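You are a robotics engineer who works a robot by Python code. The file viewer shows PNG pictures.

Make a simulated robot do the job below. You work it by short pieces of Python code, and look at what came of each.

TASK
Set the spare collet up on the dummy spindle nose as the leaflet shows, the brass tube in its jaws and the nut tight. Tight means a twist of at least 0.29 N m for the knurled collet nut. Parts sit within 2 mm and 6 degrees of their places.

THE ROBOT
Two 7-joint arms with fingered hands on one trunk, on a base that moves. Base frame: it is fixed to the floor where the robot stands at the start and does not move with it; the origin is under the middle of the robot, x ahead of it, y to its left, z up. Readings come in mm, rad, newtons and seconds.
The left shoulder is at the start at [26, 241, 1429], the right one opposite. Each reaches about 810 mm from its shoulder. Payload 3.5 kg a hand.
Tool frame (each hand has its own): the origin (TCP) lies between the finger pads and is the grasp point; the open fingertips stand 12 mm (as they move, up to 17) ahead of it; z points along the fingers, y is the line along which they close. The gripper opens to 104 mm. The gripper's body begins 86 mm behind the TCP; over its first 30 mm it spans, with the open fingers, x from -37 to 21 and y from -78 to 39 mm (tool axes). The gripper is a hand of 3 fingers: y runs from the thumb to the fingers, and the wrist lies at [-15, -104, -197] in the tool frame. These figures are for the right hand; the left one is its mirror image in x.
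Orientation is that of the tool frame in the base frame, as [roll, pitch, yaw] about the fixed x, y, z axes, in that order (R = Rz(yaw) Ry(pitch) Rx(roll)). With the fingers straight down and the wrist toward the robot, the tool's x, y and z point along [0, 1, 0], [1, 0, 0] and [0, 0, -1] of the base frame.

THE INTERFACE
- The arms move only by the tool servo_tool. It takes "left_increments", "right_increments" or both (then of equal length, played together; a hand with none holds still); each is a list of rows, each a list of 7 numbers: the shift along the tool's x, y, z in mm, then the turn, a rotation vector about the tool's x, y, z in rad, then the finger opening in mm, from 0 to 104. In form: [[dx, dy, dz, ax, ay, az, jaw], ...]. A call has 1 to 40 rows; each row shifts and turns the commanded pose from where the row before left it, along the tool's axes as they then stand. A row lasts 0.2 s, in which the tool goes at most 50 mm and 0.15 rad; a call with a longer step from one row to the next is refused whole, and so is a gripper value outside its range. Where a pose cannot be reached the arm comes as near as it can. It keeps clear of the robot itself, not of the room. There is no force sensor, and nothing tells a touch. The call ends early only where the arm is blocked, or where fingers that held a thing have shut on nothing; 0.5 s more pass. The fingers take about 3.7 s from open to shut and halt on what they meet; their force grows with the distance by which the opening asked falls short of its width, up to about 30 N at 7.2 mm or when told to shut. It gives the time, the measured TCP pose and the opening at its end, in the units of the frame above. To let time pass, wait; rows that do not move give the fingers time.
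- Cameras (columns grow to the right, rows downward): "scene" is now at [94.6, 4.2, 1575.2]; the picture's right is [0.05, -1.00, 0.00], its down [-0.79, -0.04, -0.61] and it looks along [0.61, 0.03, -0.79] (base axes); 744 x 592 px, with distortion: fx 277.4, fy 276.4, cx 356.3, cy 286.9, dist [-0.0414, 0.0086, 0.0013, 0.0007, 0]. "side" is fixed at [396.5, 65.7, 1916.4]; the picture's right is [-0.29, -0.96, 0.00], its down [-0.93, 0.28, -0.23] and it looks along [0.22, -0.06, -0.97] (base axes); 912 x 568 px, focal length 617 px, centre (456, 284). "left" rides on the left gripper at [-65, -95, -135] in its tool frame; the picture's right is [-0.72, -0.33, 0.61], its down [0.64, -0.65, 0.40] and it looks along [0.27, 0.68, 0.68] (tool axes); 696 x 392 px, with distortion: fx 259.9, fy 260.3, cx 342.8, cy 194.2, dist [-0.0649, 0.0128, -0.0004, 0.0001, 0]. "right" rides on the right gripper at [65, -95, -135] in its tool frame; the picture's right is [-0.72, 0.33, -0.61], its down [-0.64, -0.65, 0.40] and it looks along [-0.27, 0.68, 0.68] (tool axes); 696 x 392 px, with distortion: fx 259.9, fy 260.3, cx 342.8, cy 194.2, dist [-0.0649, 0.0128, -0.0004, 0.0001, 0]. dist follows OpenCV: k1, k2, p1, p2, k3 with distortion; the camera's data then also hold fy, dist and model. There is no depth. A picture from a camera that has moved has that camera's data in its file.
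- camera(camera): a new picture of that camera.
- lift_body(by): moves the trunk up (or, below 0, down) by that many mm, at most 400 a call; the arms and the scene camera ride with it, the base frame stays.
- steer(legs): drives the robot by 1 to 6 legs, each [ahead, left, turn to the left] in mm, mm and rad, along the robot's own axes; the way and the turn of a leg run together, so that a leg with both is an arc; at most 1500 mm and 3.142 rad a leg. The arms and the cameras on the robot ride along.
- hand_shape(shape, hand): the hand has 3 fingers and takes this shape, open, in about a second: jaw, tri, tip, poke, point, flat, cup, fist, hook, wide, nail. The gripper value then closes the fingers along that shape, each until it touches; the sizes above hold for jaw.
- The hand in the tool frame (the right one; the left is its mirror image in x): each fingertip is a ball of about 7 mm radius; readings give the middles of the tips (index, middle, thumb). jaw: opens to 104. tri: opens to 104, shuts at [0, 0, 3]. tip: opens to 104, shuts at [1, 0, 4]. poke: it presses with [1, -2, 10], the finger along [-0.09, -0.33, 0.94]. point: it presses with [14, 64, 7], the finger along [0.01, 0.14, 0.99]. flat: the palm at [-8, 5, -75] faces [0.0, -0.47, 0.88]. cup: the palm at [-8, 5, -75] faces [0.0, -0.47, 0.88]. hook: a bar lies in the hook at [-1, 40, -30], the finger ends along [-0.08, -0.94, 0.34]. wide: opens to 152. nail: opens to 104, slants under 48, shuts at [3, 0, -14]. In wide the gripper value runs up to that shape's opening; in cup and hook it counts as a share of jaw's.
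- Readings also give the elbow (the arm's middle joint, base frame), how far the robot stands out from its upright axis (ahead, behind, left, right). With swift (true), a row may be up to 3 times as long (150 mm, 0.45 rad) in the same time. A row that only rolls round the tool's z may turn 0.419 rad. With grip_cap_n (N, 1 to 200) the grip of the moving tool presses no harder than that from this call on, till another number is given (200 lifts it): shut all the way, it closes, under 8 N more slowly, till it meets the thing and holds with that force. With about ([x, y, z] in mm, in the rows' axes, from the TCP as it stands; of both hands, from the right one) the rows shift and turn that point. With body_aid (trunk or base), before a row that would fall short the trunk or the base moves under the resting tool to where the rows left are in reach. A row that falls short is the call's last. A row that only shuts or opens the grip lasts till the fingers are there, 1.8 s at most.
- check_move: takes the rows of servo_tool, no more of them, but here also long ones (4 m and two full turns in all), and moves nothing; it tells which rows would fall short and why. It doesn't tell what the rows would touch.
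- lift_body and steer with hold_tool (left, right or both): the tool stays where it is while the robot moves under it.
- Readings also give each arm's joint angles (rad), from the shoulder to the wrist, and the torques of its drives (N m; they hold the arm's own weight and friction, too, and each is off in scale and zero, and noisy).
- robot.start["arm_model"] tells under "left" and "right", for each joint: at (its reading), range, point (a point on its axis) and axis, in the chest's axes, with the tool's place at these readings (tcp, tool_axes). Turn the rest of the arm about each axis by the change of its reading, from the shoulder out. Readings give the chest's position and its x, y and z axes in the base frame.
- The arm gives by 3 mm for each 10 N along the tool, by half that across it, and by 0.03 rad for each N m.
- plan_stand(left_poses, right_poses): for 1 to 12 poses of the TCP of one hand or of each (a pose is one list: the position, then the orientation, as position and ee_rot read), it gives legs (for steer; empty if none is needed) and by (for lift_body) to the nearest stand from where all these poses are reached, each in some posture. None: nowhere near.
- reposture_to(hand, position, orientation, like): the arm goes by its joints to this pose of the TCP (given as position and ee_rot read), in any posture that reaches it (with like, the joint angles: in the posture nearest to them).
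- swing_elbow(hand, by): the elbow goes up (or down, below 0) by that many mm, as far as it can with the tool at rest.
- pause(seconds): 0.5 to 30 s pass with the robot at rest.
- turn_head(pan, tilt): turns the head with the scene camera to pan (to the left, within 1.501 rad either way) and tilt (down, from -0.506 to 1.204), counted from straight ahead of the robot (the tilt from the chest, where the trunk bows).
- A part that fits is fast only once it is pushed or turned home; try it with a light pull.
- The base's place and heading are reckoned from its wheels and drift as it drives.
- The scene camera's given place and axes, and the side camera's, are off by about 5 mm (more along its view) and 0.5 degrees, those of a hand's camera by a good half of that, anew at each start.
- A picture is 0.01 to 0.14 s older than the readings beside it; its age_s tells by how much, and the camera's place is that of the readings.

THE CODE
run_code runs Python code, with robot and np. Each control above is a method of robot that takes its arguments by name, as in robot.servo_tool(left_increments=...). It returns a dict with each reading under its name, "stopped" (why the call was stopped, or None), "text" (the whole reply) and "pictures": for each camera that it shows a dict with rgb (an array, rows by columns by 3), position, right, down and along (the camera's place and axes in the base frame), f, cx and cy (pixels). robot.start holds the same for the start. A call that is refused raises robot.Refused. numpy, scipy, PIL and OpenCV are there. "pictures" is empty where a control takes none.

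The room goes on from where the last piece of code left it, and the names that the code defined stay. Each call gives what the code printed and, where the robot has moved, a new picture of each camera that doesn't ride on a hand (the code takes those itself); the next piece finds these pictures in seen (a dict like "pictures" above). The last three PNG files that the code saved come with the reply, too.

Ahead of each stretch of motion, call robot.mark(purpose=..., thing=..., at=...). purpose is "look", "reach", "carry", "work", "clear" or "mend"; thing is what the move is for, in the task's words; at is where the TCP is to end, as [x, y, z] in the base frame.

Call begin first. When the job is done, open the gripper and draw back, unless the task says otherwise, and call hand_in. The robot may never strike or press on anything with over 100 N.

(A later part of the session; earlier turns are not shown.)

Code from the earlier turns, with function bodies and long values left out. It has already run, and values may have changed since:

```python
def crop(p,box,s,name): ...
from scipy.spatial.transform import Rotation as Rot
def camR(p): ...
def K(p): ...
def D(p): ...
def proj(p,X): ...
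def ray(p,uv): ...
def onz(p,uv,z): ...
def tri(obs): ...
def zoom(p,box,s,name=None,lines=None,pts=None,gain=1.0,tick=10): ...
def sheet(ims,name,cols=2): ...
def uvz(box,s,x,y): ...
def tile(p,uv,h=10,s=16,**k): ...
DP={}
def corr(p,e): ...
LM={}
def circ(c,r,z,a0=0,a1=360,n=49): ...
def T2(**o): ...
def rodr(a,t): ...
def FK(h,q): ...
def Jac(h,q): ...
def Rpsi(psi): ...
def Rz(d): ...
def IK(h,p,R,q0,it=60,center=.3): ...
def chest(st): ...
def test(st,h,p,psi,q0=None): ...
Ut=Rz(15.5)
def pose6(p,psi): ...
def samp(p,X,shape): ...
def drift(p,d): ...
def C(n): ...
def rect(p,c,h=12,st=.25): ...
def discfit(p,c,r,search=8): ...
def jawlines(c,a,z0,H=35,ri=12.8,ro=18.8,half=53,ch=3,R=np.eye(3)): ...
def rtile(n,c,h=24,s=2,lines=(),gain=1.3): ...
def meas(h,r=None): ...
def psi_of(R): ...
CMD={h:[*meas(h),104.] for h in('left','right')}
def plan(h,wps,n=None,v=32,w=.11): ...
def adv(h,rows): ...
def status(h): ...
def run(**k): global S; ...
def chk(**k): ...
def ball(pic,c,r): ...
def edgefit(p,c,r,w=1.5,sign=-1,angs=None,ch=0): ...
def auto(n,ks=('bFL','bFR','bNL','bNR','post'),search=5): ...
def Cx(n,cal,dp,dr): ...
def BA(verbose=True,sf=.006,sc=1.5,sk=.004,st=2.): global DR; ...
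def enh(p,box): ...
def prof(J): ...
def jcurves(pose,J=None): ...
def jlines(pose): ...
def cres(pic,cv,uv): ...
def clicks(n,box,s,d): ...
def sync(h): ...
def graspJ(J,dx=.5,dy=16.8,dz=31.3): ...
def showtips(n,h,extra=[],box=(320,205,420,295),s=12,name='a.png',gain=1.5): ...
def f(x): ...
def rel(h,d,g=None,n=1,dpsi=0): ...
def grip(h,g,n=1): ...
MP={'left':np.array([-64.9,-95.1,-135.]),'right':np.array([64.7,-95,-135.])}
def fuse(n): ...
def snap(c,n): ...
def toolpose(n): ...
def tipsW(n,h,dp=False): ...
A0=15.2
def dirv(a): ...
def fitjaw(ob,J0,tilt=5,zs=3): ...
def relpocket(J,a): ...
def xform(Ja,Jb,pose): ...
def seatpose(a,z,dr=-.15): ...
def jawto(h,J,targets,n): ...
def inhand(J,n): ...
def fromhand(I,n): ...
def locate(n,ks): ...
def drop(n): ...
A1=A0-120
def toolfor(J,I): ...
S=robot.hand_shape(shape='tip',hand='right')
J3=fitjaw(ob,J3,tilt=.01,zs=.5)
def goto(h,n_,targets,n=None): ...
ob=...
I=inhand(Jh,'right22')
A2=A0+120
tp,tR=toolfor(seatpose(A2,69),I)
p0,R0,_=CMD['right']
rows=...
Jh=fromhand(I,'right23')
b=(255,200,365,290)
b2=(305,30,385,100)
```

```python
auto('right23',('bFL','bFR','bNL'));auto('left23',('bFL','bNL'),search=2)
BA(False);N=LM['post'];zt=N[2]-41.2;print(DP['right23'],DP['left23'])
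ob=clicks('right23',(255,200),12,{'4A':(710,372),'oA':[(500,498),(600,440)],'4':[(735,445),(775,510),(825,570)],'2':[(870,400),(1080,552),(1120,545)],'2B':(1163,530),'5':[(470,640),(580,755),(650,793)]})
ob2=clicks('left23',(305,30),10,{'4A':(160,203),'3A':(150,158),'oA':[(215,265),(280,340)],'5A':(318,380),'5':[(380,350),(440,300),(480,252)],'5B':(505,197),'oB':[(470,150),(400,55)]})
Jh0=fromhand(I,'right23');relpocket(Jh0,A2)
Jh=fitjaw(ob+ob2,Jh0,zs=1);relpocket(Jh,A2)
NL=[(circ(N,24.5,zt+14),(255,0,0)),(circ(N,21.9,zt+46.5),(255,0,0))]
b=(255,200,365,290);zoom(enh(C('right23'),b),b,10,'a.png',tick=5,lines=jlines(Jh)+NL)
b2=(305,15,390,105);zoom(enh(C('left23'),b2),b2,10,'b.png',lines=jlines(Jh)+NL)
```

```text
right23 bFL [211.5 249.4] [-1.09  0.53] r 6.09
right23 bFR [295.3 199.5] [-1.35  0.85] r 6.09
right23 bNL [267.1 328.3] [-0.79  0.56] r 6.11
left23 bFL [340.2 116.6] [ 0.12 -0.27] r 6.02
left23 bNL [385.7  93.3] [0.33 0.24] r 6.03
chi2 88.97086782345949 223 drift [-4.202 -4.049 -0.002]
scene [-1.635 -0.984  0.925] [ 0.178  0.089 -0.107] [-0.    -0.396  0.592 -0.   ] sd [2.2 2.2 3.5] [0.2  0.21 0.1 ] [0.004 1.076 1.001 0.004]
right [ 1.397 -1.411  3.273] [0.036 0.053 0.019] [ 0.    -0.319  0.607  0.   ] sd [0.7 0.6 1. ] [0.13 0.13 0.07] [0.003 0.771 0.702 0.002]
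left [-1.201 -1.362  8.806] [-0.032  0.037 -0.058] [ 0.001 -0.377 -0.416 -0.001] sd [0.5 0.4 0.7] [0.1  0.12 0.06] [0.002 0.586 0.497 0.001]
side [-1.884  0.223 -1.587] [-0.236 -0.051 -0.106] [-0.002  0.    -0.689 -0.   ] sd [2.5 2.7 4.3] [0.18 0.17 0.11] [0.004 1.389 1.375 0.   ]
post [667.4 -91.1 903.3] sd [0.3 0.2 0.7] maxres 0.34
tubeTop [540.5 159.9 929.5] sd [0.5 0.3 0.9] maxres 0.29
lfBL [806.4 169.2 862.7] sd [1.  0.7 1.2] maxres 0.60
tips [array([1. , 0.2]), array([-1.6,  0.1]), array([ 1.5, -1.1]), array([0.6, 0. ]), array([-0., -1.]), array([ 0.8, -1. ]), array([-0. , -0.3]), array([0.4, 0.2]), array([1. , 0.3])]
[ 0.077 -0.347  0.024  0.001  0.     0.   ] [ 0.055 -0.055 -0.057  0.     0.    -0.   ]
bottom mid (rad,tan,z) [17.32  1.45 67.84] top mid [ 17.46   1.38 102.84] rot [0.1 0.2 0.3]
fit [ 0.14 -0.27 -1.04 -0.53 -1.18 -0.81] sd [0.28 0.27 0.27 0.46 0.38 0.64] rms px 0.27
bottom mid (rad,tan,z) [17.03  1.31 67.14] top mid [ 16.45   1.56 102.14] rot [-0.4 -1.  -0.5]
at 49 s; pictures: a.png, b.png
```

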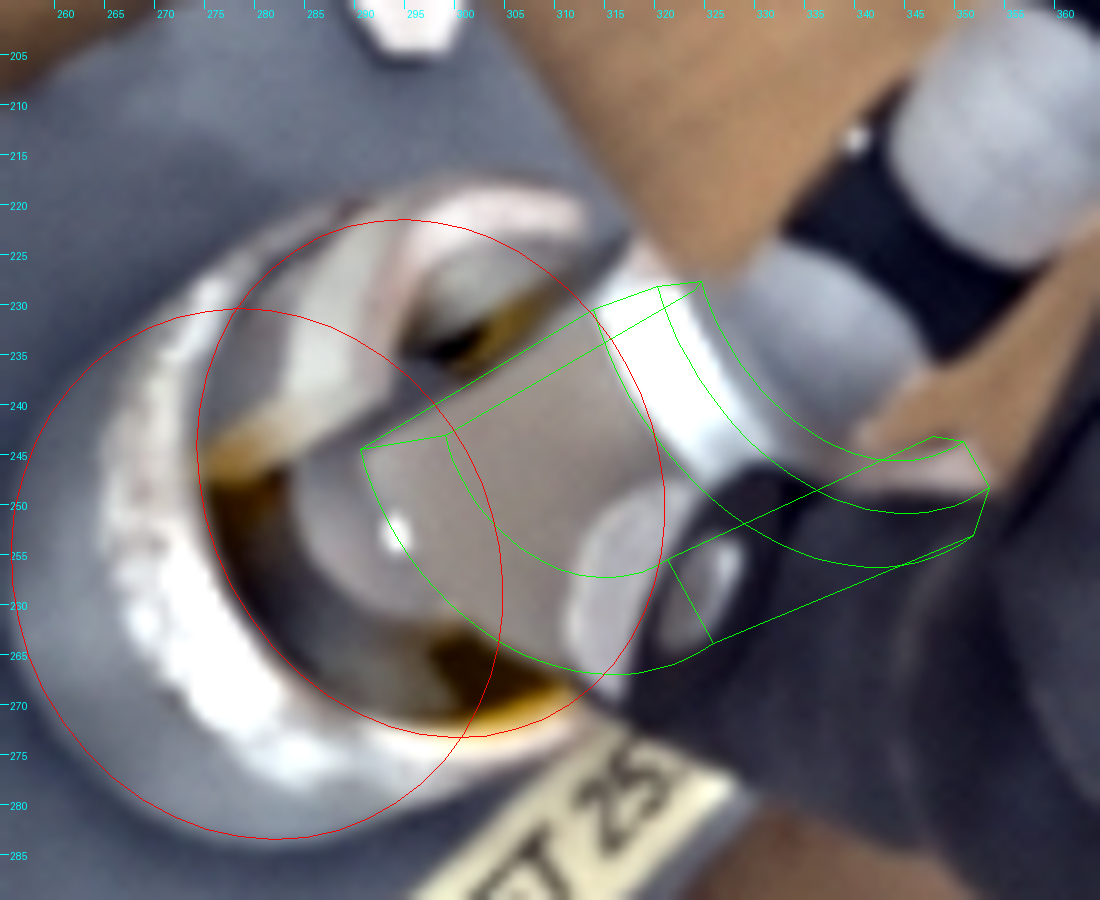

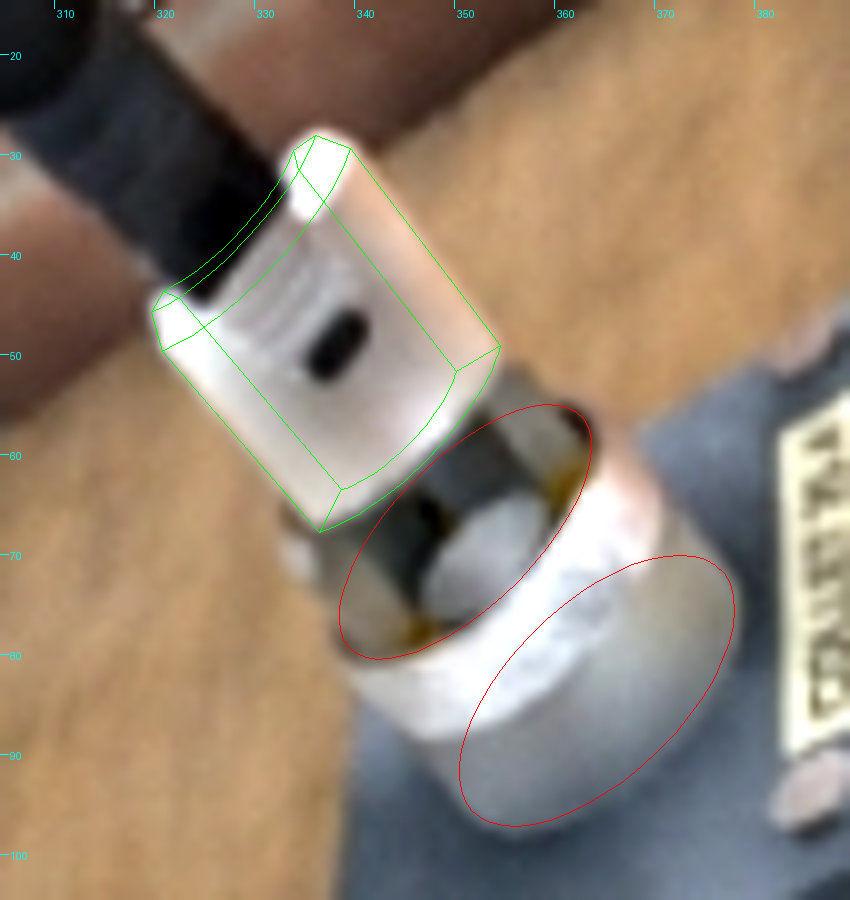

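```python
I=inhand(Jh,'right23')
run(right=jawto('right',Jh,[seatpose(A2,65,.5),seatpose(A2,47.5,0)],6))
snap('right','right24');snap('left','left24')
locate('right24',('bFL','bFR','bNL'));locate('left24',('bFL',))
Jh=fromhand(I,'right24');relpocket(Jh,A2)
b=(265,200,365,290);b2=(305,25,385,105)
sheet([zoom(enh(C('right24'),b),b,8,lines=jlines(Jh)),zoom(enh(C('left24'),b2),b2,9,lines=jlines(Jh))],'b.png')
```

```text
right t 50.4 pos [656.7 -80.6 940. ] psi -54.3 z [ 0.014 -0.001 -1.   ] err [-0.6 -0.9 -1. ] [ 0.22 -0.09 -0.23] gap 6.3 
  tips [[0.9, 9.8, 4.5], [-8.5, -2.5, -59.5], [0.5, -8.8, 2.3]] q [0.745, -0.152, -1.319, 0.956, 0.026, -1.468, 1.787] 
  tau [12.21, -4.92, 3.1, 2.95, -0.49, 0.07, 0.05] elbow [369.0, -173.2, 1215.3] chest [221.4, 64.2, 1429.9]
right24 bFL [218.7 245.3] [0.2  0.25] r 6.12
right24 bFR [304.9 194.2] [0.05 0.36] r 6.10
right24 bNL [278.6 330.3] [0.22 0.28] r 6.11
right24 dp [ 0.26  0.07 -0.01]
left24 bFL [340.4 116.6] [-0.07 -0.11] r 6.02
left24 dp [-0.04  0.05  0.01]
bottom mid (rad,tan,z) [15.67 -0.25 48.09] top mid [15.47 -0.09 83.09] rot [-0.3 -0.3 -0.5]
at 50 s; pictures: scene, side, b.png
```

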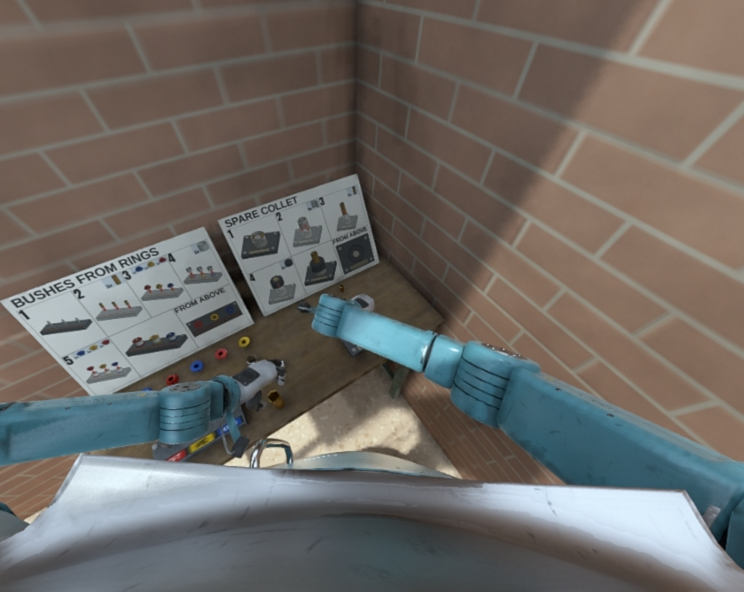

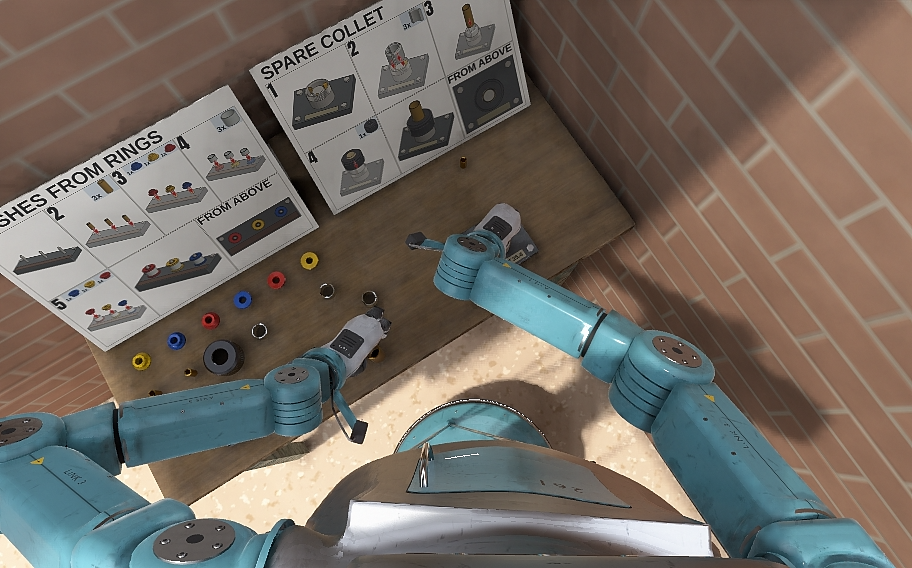

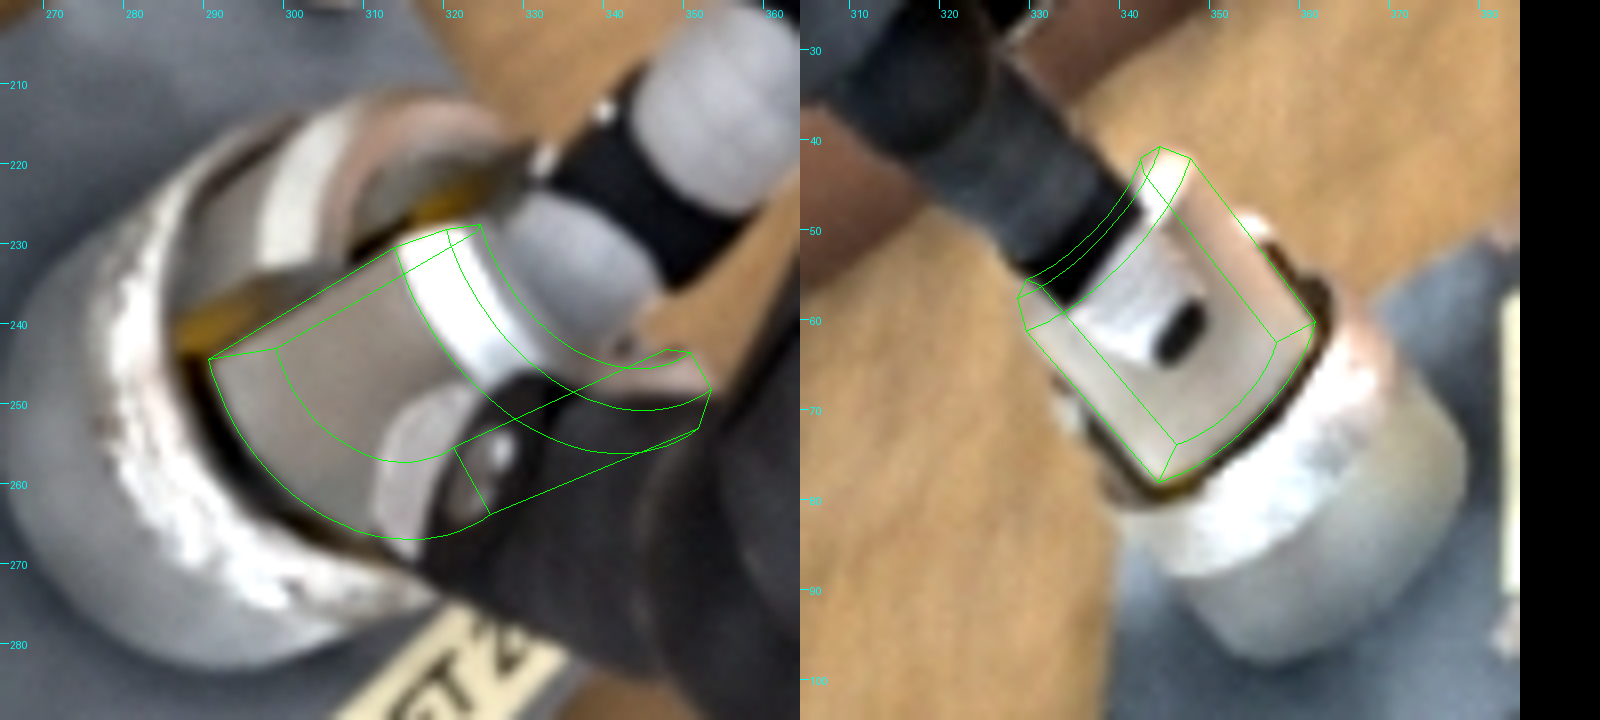

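```python
run(right=jawto('right',Jh,[seatpose(A2,45,0),seatpose(A2,27.5,0)],6))
snap('right','right25');snap('left','left25')
locate('right25',('bFL','bFR','bNL'));locate('left25',('bFL',))
Jh=fromhand(I,'right25');relpocket(Jh,A2);print((tipsW('right25','right',1)-[N[0],N[1],zt])@Rz(A2))
sheet([zoom(enh(C('right25'),b),b,8,lines=jlines(Jh)),zoom(enh(C('left25'),b2),b2,9,lines=jlines(Jh))],'b.png')
```

```text
right t 51.9 pos [655.7 -79.4 921.8] psi -53.7 z [ 0.01 -0.01 -1.  ] err [-0.7 -0.4  1.4] [ 0.1   0.21 -0.17] gap 4.9 
  tips [[1.9, 8.4, 4.0], [-8.5, -2.5, -59.5], [1.4, -8.8, 3.0]] q [0.791, -0.178, -1.464, 0.853, 0.133, -1.395, 1.866] 
  tau [10.25, -4.78, 2.76, 3.08, -0.22, 0.12, 0.04] elbow [380.0, -163.1, 1225.9] chest [221.1, 64.2, 1429.8]
right25 bFL [227.6 234.6] [ 0.12 -0.18] r 6.13
right25 bFR [315.8 184.8] [ 0.24 -0.34] r 6.16
right25 bNL [290.7 326.2] [ 0.03 -0.27] r 6.16
right25 dp [-0.16  0.15  0.06]
left25 bFL [340.3 116.6] [-0.24  0.14] r 5.92
left25 dp [-0.07 -0.03 -0.01]
bottom mid (rad,tan,z) [17.43 -0.12 29.46] top mid [17.35 -0.22 64.46] rot [ 0.2 -0.1 -0. ]
[[  8.388  -0.453  55.784]
 [ 21.632   8.176 119.104]
 [ 25.469  -2.631  56.554]]
at 52 s; pictures: scene, side, b.png
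```

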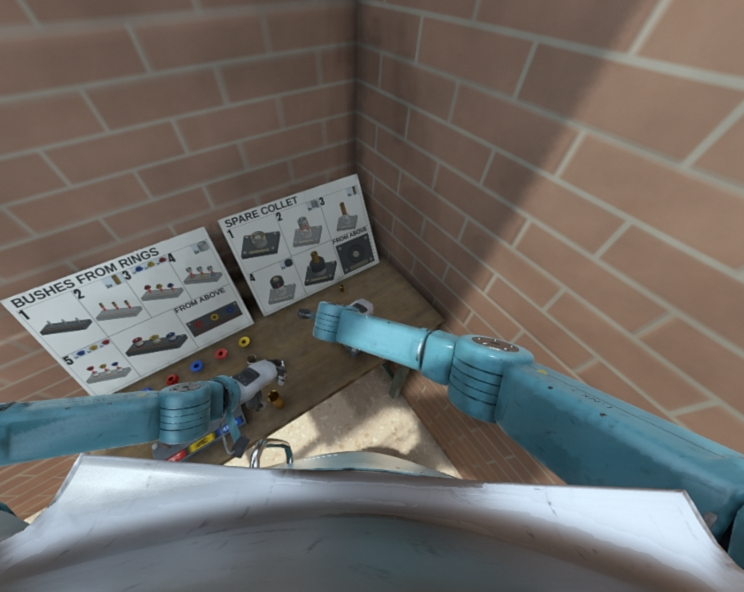

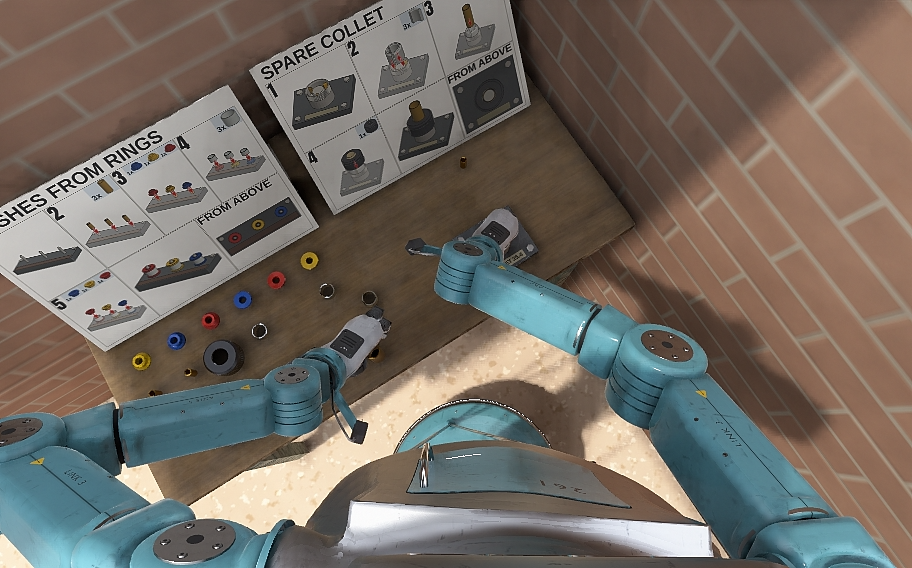

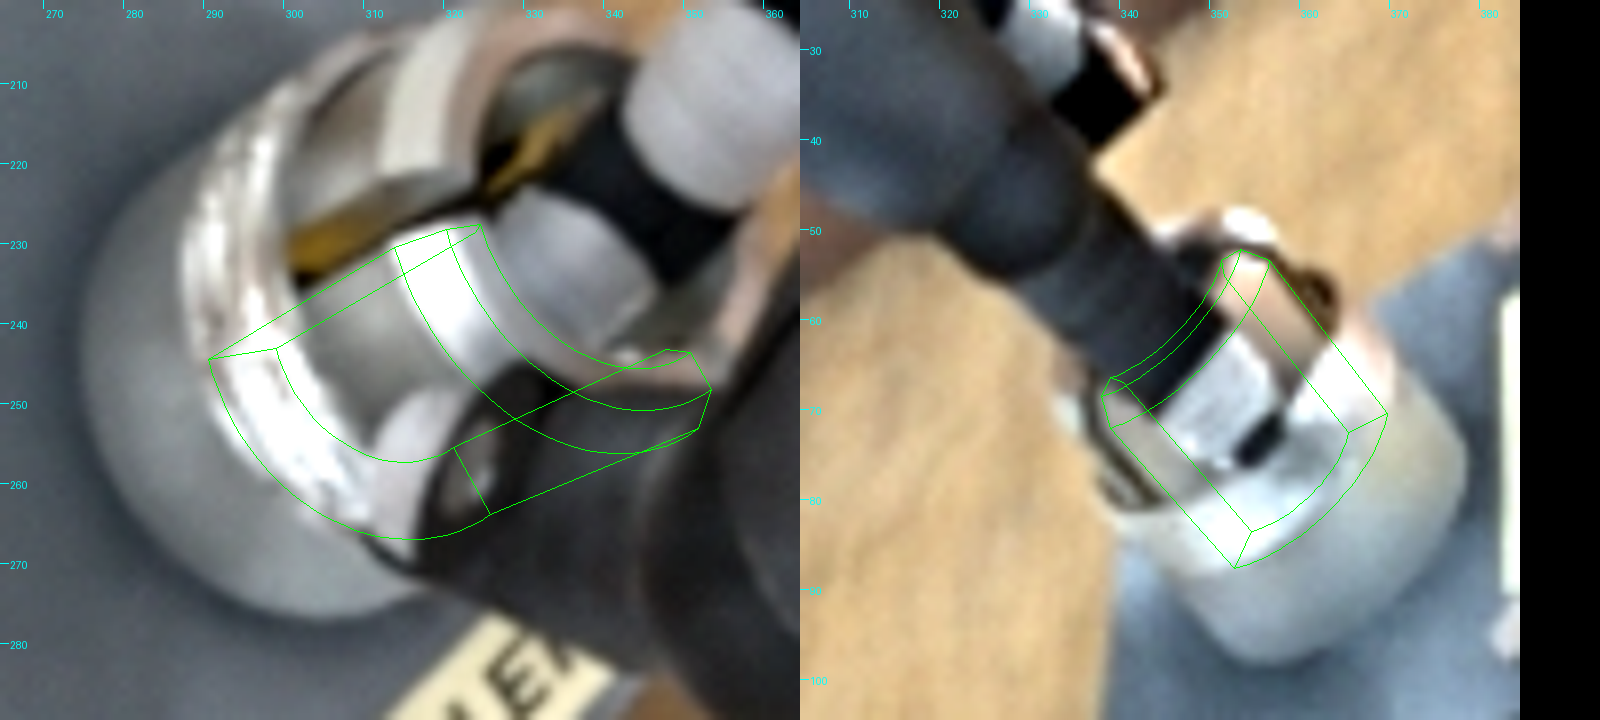

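```python
robot.mark(purpose="clear",thing="third collet jaw",at=[570,-235,1010])
run(right=grip('right',13))
snap('right','right26');locate('right26',('bFL','bFR','bNL'));print((tipsW('right26','right',1)-[N[0],N[1],zt])@Rz(A2))
zoom(enh(C('right26'),b),b,9,'a.png',lines=jlines(seatpose(A2,28.3,0))[1:4])
def simq(h,rows,st=None,center=0.):
    st=st or S;q=np.array(st[h+'_joint angles']);c=np.array(st['chest position']);Rc=np.array(st['chest axes']).T;p,R=meas(h,st);out=[]
    for r in rows:
        p=p+R@r[:3];R=R@Rot.from_rotvec(r[3:6]).as_matrix();q,e,m,pts=IK(h,Rc.T@(p-c),Rc.T@R,q,it=8,center=center);out.append((q,Rc@pts[3]+c,Rc@pts[5]+c,e,m))
    return out
p0,R0,_=CMD['right']
for tg,ps in(((545,-240,1030),-20),((570,-235,1010),-25),((590,-245,980),-25),((560,-240,970),-25),((540,-240,950),-25)):
    rows=plan('right',[(p0+[0,0,24],R0,13),(p0+[-10,-20,42],-50,13),(tg,ps,13)],n=12)
    for ce in(0,.1):
        o=simq('right',rows,center=ce);print(tg,ce,[int((Ut.T@x[1])[1]) for x in o[::3]+o[-1:]],o[-1][0].round(2),'cam',(tg+Rpsi(ps)@MP['right']).round())
```

```text
right t 53.2 pos [655.  -79.3 920.2] psi -53.7 z [ 0.009 -0.01  -1.   ] err [-1.4 -0.3 -0.2] [ 0.07  0.25 -0.17] gap 13.1 
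  tips [[0.8, 13.6, 4.0], [-8.7, -3.9, -52.6], [-0.1, -14.4, 3.1]] q [0.791, -0.18, -1.463, 0.846, 0.133, -1.389, 1.866] 
  tau [11.58, -5.07, 3.03, 2.49, -0.49, 0.0, 0.0] elbow [375.2, -165.1, 1219.4] chest [221.4, 64.2, 1429.7]
right26 bFL [228.6 233.7] [-0.48 -0.06] r 6.08
right26 bFR [316.8 184. ] [-0.36  0.17] r 5.97
right26 bNL [292.  325.6] [-0.22 -0.27] r 6.12
right26 dp [-0.11 -0.32 -0.33]
[[  3.66    1.306  54.334]
 [ 23.212   7.96  110.668]
 [ 31.474  -2.127  54.841]]
(545, -240, 1030) 0 [-267, -331, -403, -452, -468] [ 0.89  0.81 -1.47  2.04  0.32 -1.26  1.39] cam [ 478. -147. 1165.]
(545, -240, 1030) 0.1 [-267, -332, -404, -454, -469] [ 0.91  0.81 -1.49  2.04  0.32 -1.26  1.41] cam [ 478. -147. 1165.]
(570, -235, 1010) 0 [-266, -323, -390, -438, -455] [ 0.88  0.7  -1.47  1.9   0.29 -1.28  1.45] cam [ 511. -136. 1145.]
(570, -235, 1010) 0.1 [-266, -324, -392, -440, -456] [ 0.89  0.7  -1.49  1.9   0.3  -1.28  1.47] cam [ 511. -136. 1145.]
(590, -245, 980) 0 [-266, -321, -383, -430, -447] [ 0.87  0.65 -1.49  1.73  0.28 -1.17  1.44] cam [ 531. -146. 1115.]
(590, -245, 980) 0.1 [-266, -321, -384, -431, -448] [ 0.88  0.65 -1.5   1.73  0.29 -1.17  1.45] cam [ 531. -146. 1115.]
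(560, -240, 970) 0 [-266, -323, -385, -432, -449] [ 0.83  0.7  -1.52  1.82  0.22 -1.19  1.5 ] cam [ 501. -141. 1105.]
(560, -240, 970) 0.1 [-267, -323, -386, -433, -449] [ 0.84  0.7  -1.53  1.82  0.22 -1.19  1.51] cam [ 501. -141. 1105.]
(540, -240, 950) 0 [-267, -326, -387, -432, -447] [ 0.79  0.72 -1.56  1.82  0.15 -1.16  1.56] cam [ 481. -141. 1085.]
(540, -240, 950) 0.1 [-267, -326, -388, -432, -447] [ 0.79  0.72 -1.56  1.82  0.15 -1.16  1.56] cam [ 481. -141. 1085.]
at 53 s; pictures: scene, side, a.png
```

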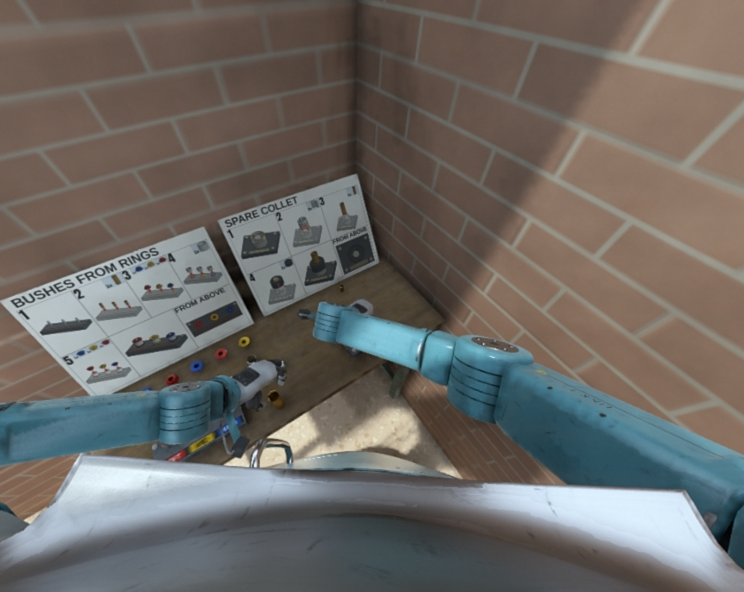

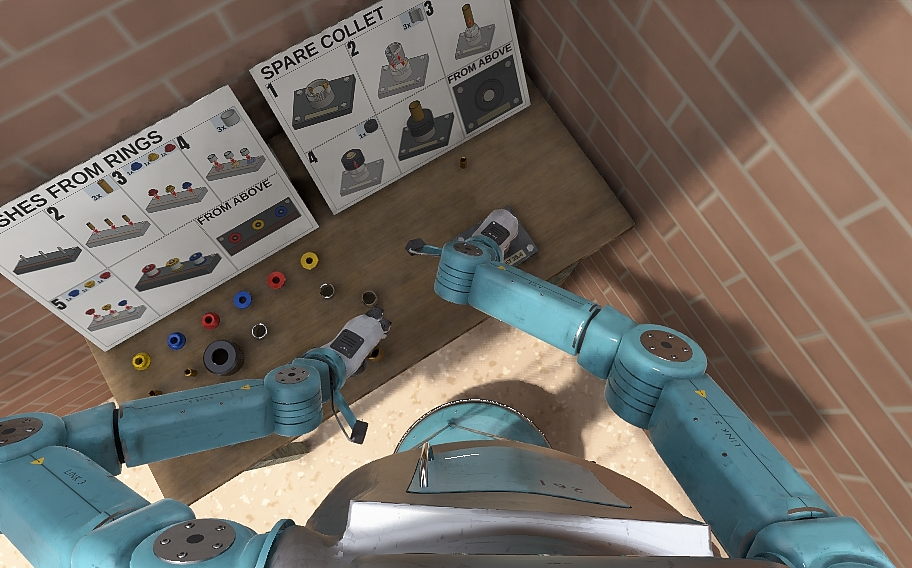

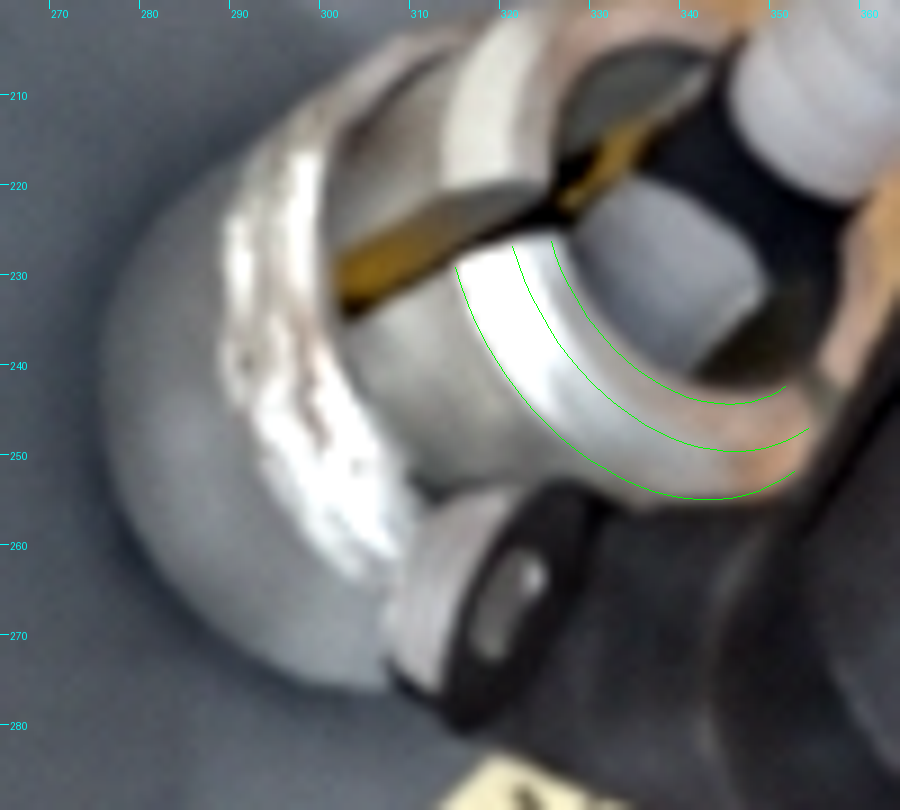

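```python
rows=plan('right',[(p0-1.5*dirv(A2)+[0,0,24],R0,13),(p0+[-14,-25,90],-49,13)],n=6)
o=simq('right',rows);q1=o[-1][0]
c=np.array(S['chest position']);Rc=np.array(S['chest axes']).T
tg=np.array([545,-238,1035.]);q2,e,m,pts=IK('right',Rc.T@(tg-c),Rc.T@Rpsi(-20),[0.30,0.48,-0.62,2.1,0.2,-1.5,0.8],center=0);print(q1,q2,e)
for t in np.linspace(0,1,6):
    p,R,pts,_=FK('right',q1*(1-t)+q2*t);print((Rc@p+c).round(),(Ut.T@(Rc@pts[3]+c)).round())
```

```text
[ 0.877  0.069 -1.401  1.395  0.226 -1.669  1.752] [ 0.26   0.517 -0.656  2.05   0.127 -1.413  0.777] 6.745521680974289e-16
[ 641. -104. 1010.] [ 298. -334. 1235.]
[ 619. -107. 1002.] [ 263. -344. 1212.]
[ 600. -124. 1001.] [ 224. -351. 1193.]
[ 583. -153. 1007.] [ 182. -356. 1179.]
[ 565. -192. 1018.] [ 140. -360. 1172.]
[ 545. -238. 1035.] [  97. -363. 1172.]
at 53 s; pictures: none, as the robot has not moved
```

```python
robot.mark(purpose="clear",thing="third collet jaw",at=tg.tolist())
run(right=rows)
S=robot.reposture_to(hand='right',position=tg.tolist(),orientation=pose6(tg,-20)[3:],like=q2.tolist());print(S['stopped']);sync('right');status('right');status('left');print(Ut.T@S['right_elbow'])
snap('right','right27');snap('left','left27');snap('side','side27')
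locate('right27',('bFL','bFR','bNL','bNR'));locate('left27',('bFL',))
L=sum([jlines(seatpose(a,28.3,0))[1:3] for a in(A0,A1,A2)],[])
def around(n,X,h): u=proj(C(n),X)[0].round().astype(int);return (max(u[0]-h,0),max(u[1]-h,0),u[0]+h,u[1]+h)
b=around('side27',N,22);b2=around('right27',N+[0,0,5],40)
sheet([zoom(enh(C('side27'),b),b,18,lines=L),zoom(enh(C('right27'),b2),b2,10,lines=L)],'b.png')
Tt=LM['tubeTop']
showtips('left27','left',[circ(Tt,12.7,Tt[2]),circ(Tt,12.7,zt)],box=(310,195,440,310),s=9)
```

```text
right t 54.9 pos [ 640.5 -104.8 1009.9] psi -48.7 z [ 0. -0. -1.] err [-1.9 -0.8 -0.5] [-0.02 -0.02  0.31] gap 13.4 
  tips [[0.8, 13.6, 4.0], [-9.1, -3.7, -47.1], [-0.1, -14.4, 3.1]] q [0.92, 0.079, -1.461, 1.403, 0.278, -1.655, 1.796] 
  tau [12.81, -3.69, 4.73, 2.41, -0.46, 0.03, -0.04] elbow [382.7, -246.8, 1243.3] chest [221.4, 64.2, 1429.6]
None
right t 56.8 pos [ 544.5 -238.3 1036.1] psi -20.4 z [-0.     0.003 -1.   ] err [0. 0. 0.] [0. 0. 0.] gap 13.4 
  tips [[0.8, 13.6, 4.0], [-9.1, -3.7, -47.1], [-0.1, -14.4, 3.1]] q [0.244, 0.501, -0.632, 2.053, 0.12, -1.417, 0.759] 
  tau [8.19, 1.34, 3.39, 3.95, -0.4, 0.45, 0.04] elbow [189.4, -323.3, 1168.1] chest [221.4, 64.3, 1430.0]
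left t 56.8 pos [541.  160.1 956.5] psi -45.1 z [ 0.005 -0.003 -1.   ] err [ 1.2  1.1 -2. ] [-0.15 -0.31 -0.14] gap 44.3 
  tips [[-6.3, 29.2, 4.4], [11.6, 28.6, 3.8], [1.2, -29.3, 3.0]] q [0.393, 1.082, -1.41, 2.189, -0.089, -0.843, 1.185] 
  tau [4.21, 4.11, 3.89, 3.52, -0.21, 0.35, -0.05] elbow [472.0, 495.8, 1276.7] chest [221.4, 64.3, 1430.0]
[  96.113 -362.157 1168.1  ]
right27 bFL [ 99. 100.] [-0.02  0.6 ] r 6.10
right27 bFR [196.8 125.4] [-0.11  0.84] r 6.00
right27 bNL [ 79.6 161.5] [-0.12  0.8 ] r 6.11
right27 bNR [191.7 179.1] [-0.18  0.67] r 6.21
right27 dp [0.39 0.12 0.3 ]
left27 bFL [340.  116.3] [ 0.04 -0.06] r 6.04
left27 dp [0.01 0.02 0.01]
at 57 s; pictures: scene, side, b.png, a.png
```

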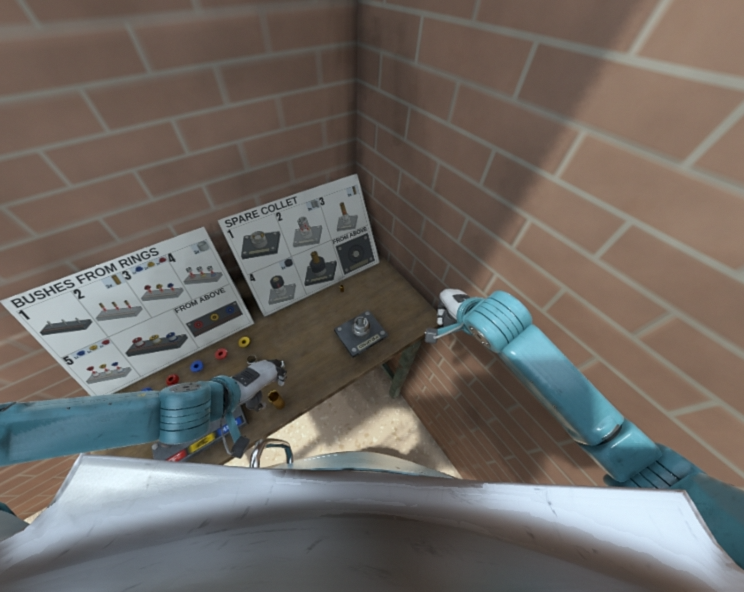

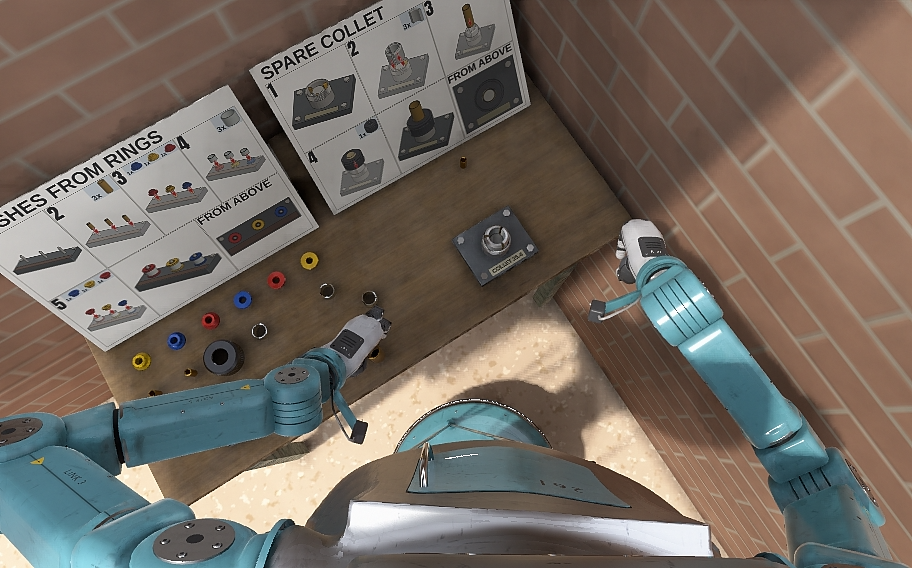

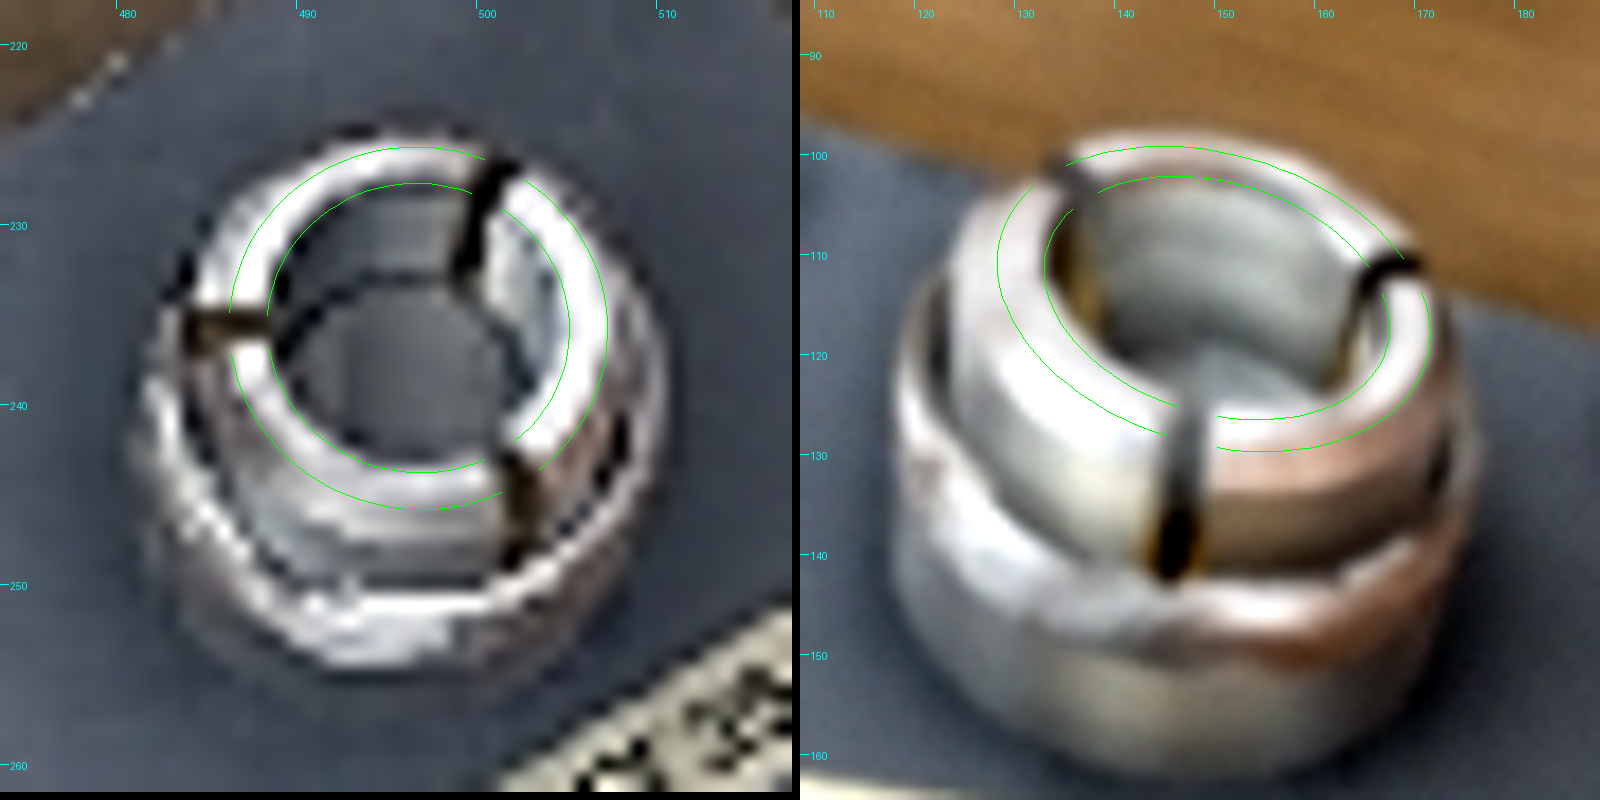

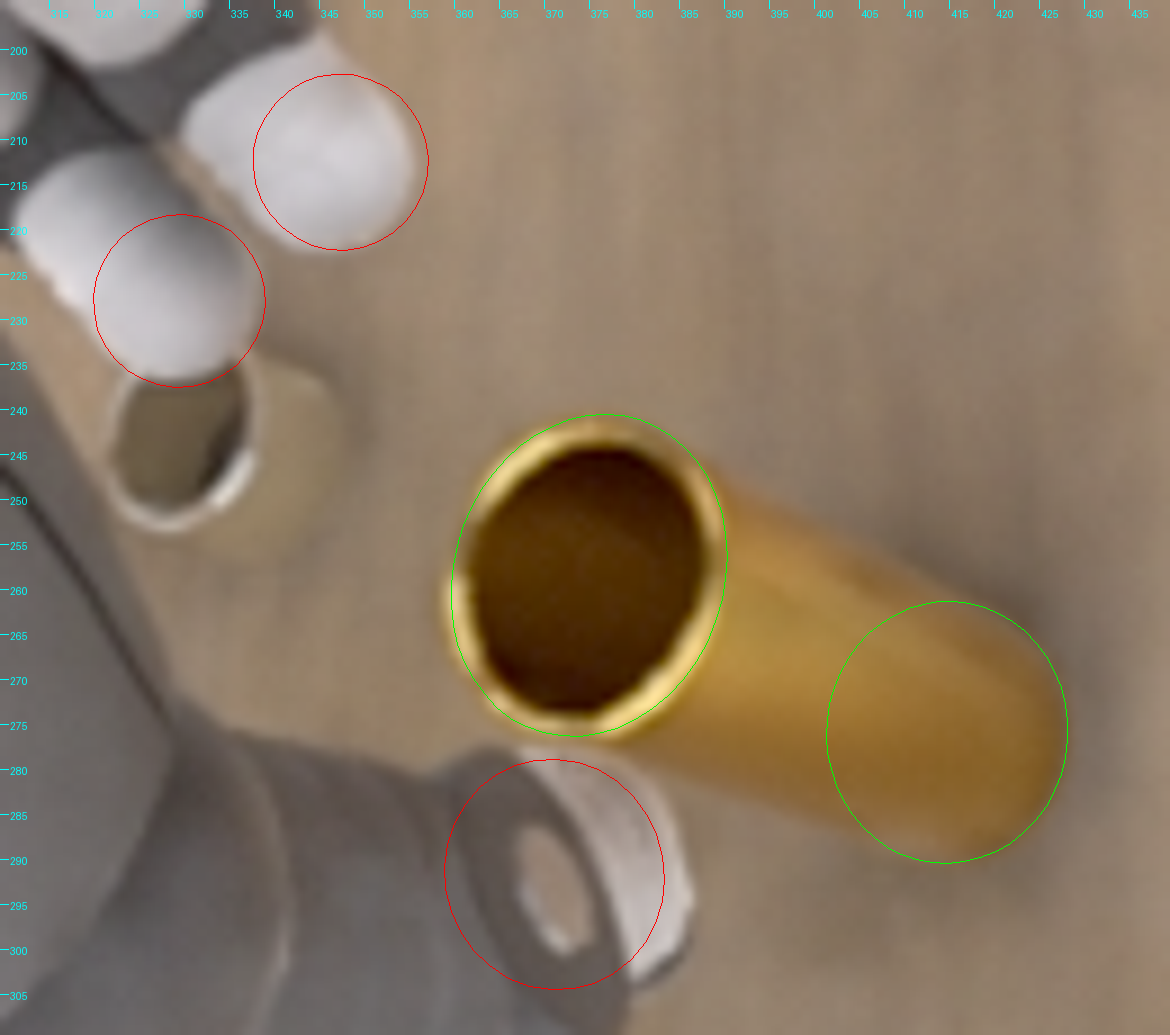

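```python
gT=Tt+[0,0,-12]-Rpsi(-45)@[2.3,1.2,0]
robot.mark(purpose="reach",thing="brass tube",at=gT.tolist())
run(left=goto('left','left27',[(gT+[0,0,22],-45,42),(gT,-45,36)],4))
snap('left','left28');p,R=toolpose('left28');print(R.T@(Tt-p))
showtips('left28','left',[circ(Tt,12.7,Tt[2]),circ(Tt,12.7,zt)],box=(300,195,430,310),s=9)
```

```text
left t 58.1 pos [537.7 158.7 917.5] psi -45.1 z [-0.005 -0.    -1.   ] err [ 0.6  0.8 -2.2] [-0.19  0.01 -0.32] gap 37.6 
  tips [[-6.3, 24.9, 4.4], [11.0, 25.2, 4.4], [-0.2, -25.8, 1.7]] q [0.372, 1.012, -1.445, 2.051, -0.164, -0.777, 1.239] 
  tau [4.28, 4.22, 3.82, 3.5, -0.23, 0.3, -0.04] elbow [471.6, 486.8, 1258.9] chest [221.4, 64.2, 1430.0]
[  2.688   1.485 -12.247]
at 58 s; pictures: scene, side, a.png
```

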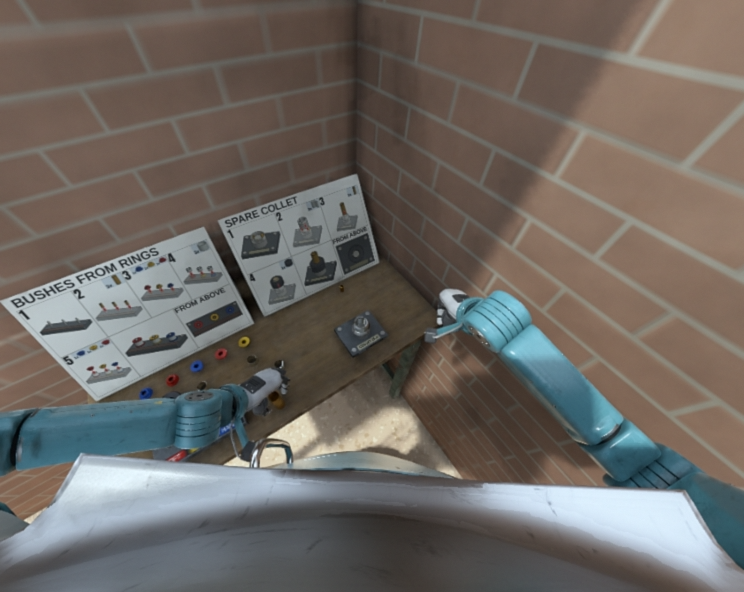

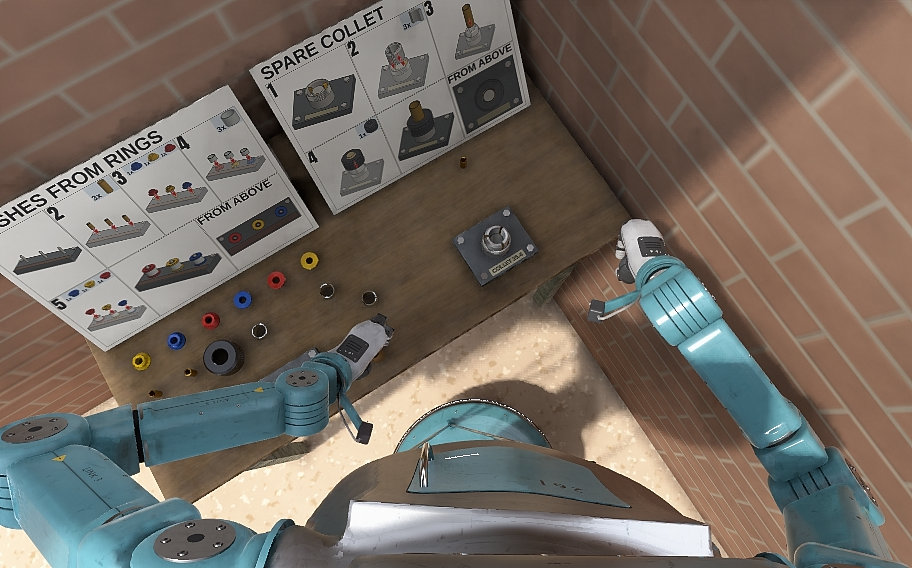

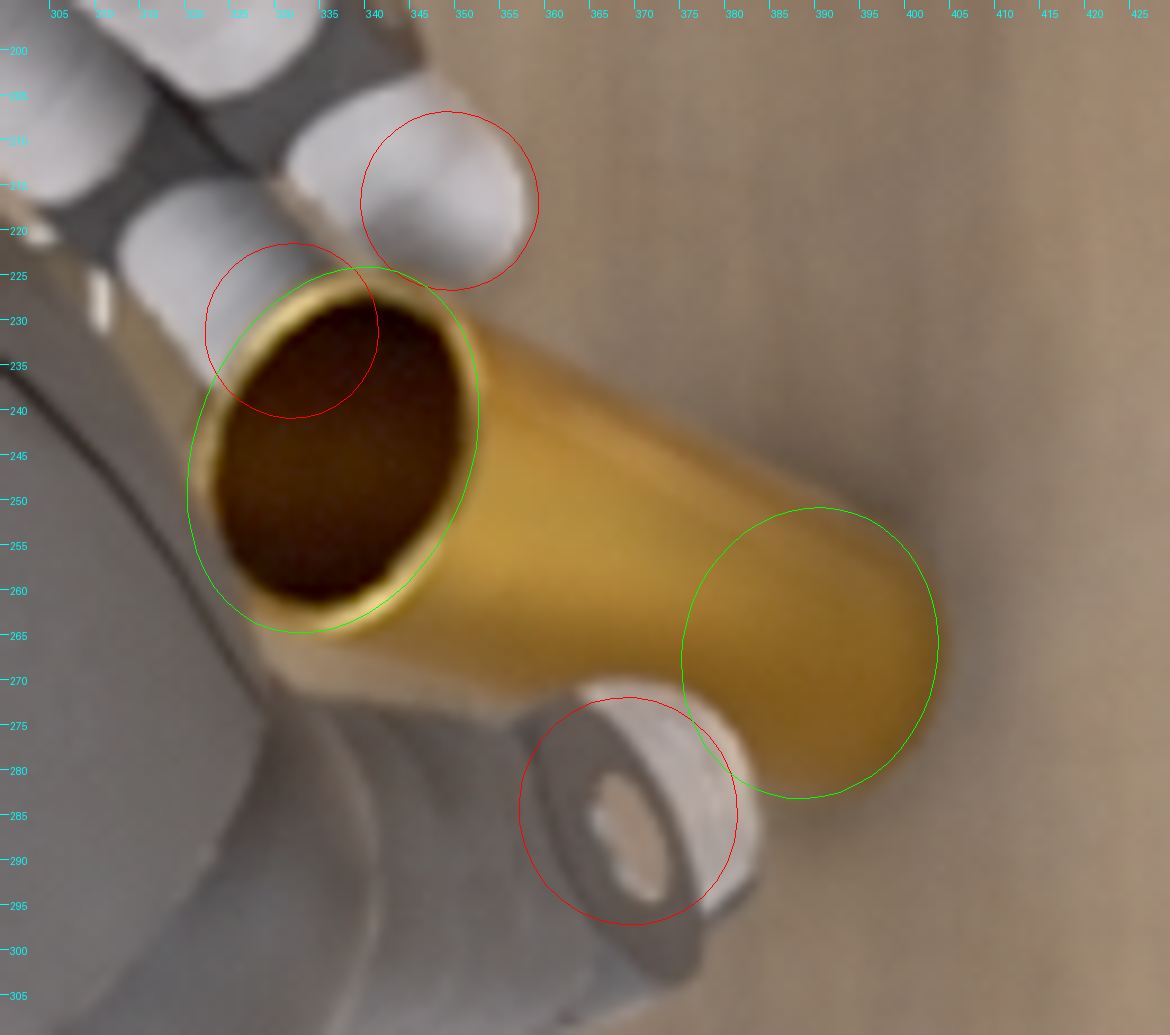

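```python
run(left=grip('left',0),grip_cap_n=7)
snap('left','left29')
TL=Tt[2]-zt
if 17<S['left_finger_gap']<30:
    CMD['left'][0]=CMD['left'][0]+[.4,.6,-1.2]
    p0,R0,_=CMD['left'];tR=Rpsi(-55);tp=np.array([N[0],N[1],zt+70])-tR@[2.4,.5,TL-12]
    robot.mark(purpose="carry",thing="brass tube into the collet jaws",at=(tp-[0,0,29]).tolist())
    run(left=plan('left',[(p0+[0,0,25],R0,0),(p0*.8+tp*.2+[0,0,52],-47,0),(p0*.15+tp*.85+[0,0,24],-54,0),(tp,tR,0)],n=16))
    snap('left','left30');snap('right','right30')
    locate('left30',('bFL','bNL','bNR'));locate('right30',('bFL','bNL','bNR'))
    p,R=toolpose('left30');Th=(p+R@[2.4,.5,TL-12],np.eye(3))
    def cyl(T,prof): return [circ((0,0),r,z)@T[1].T+T[0] for r,z in prof]
    b=(310,205,460,330);zoom(C('left30'),b,9,'a.png',lines=cyl(Th,[(12.7,0),(12.7,TL)]),gain=1.3)
    b2=(110,40,215,150);zoom(C('right30'),b2,10,'b.png',lines=cyl(Th,[(12.7,0),(12.7,TL)]),gain=1.3)
```

```text
left t 59.6 pos [537.9 158.8 917.6] psi -45.1 z [-0.003 -0.    -1.   ] err [ 0.8  0.9 -2.1] [-0.19 -0.15 -0.32] gap 18.9 
  tips [[-6.0, 14.6, 3.9], [10.5, 16.1, 3.9], [0.3, -18.3, 3.3]] q [0.372, 1.014, -1.445, 2.051, -0.164, -0.777, 1.239] 
  tau [4.11, 3.96, 3.76, 3.47, -0.11, 0.29, -0.02] elbow [471.6, 486.8, 1258.9] chest [221.4, 64.2, 1430.0]
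left t 63.2 pos [664.7 -91.3 989.1] psi -55.4 z [ 0.004 -0.003 -1.   ] err [-0.5  0.8  1.6] [-0.15 -0.24 -0.39] gap 17.4 
  tips [[-6.0, 14.6, 3.9], [10.5, 16.1, 3.9], [0.3, -18.3, 3.3]] q [0.918, 0.347, -1.44, 1.456, 0.548, -0.853, 0.698] 
  tau [12.07, -1.11, 6.54, 2.98, -0.15, 0.65, 0.04] elbow [567.7, 271.5, 1250.3] chest [221.5, 64.0, 1429.6]
left30 bFL [391.7 339.9] [-0.3  -1.43] r 6.12
left30 bNL [476.6 327.3] [-0.22 -1.24] r 6.08
left30 bNR [443.3 219.4] [-0.28 -1.14] r 6.05
left30 dp [-0.37  0.81 -0.49]
right30 bFL [ 99.  100.2] [-0.07  0.71] r 6.07
right30 bNL [ 79.6 161.8] [-0.23  0.93] r 6.13
right30 bNR [191.9 179.3] [-0.21  0.68] r 6.10
right30 dp [0.31 0.07 0.5 ]
at 63 s; pictures: scene, side, a.png, b.png
```

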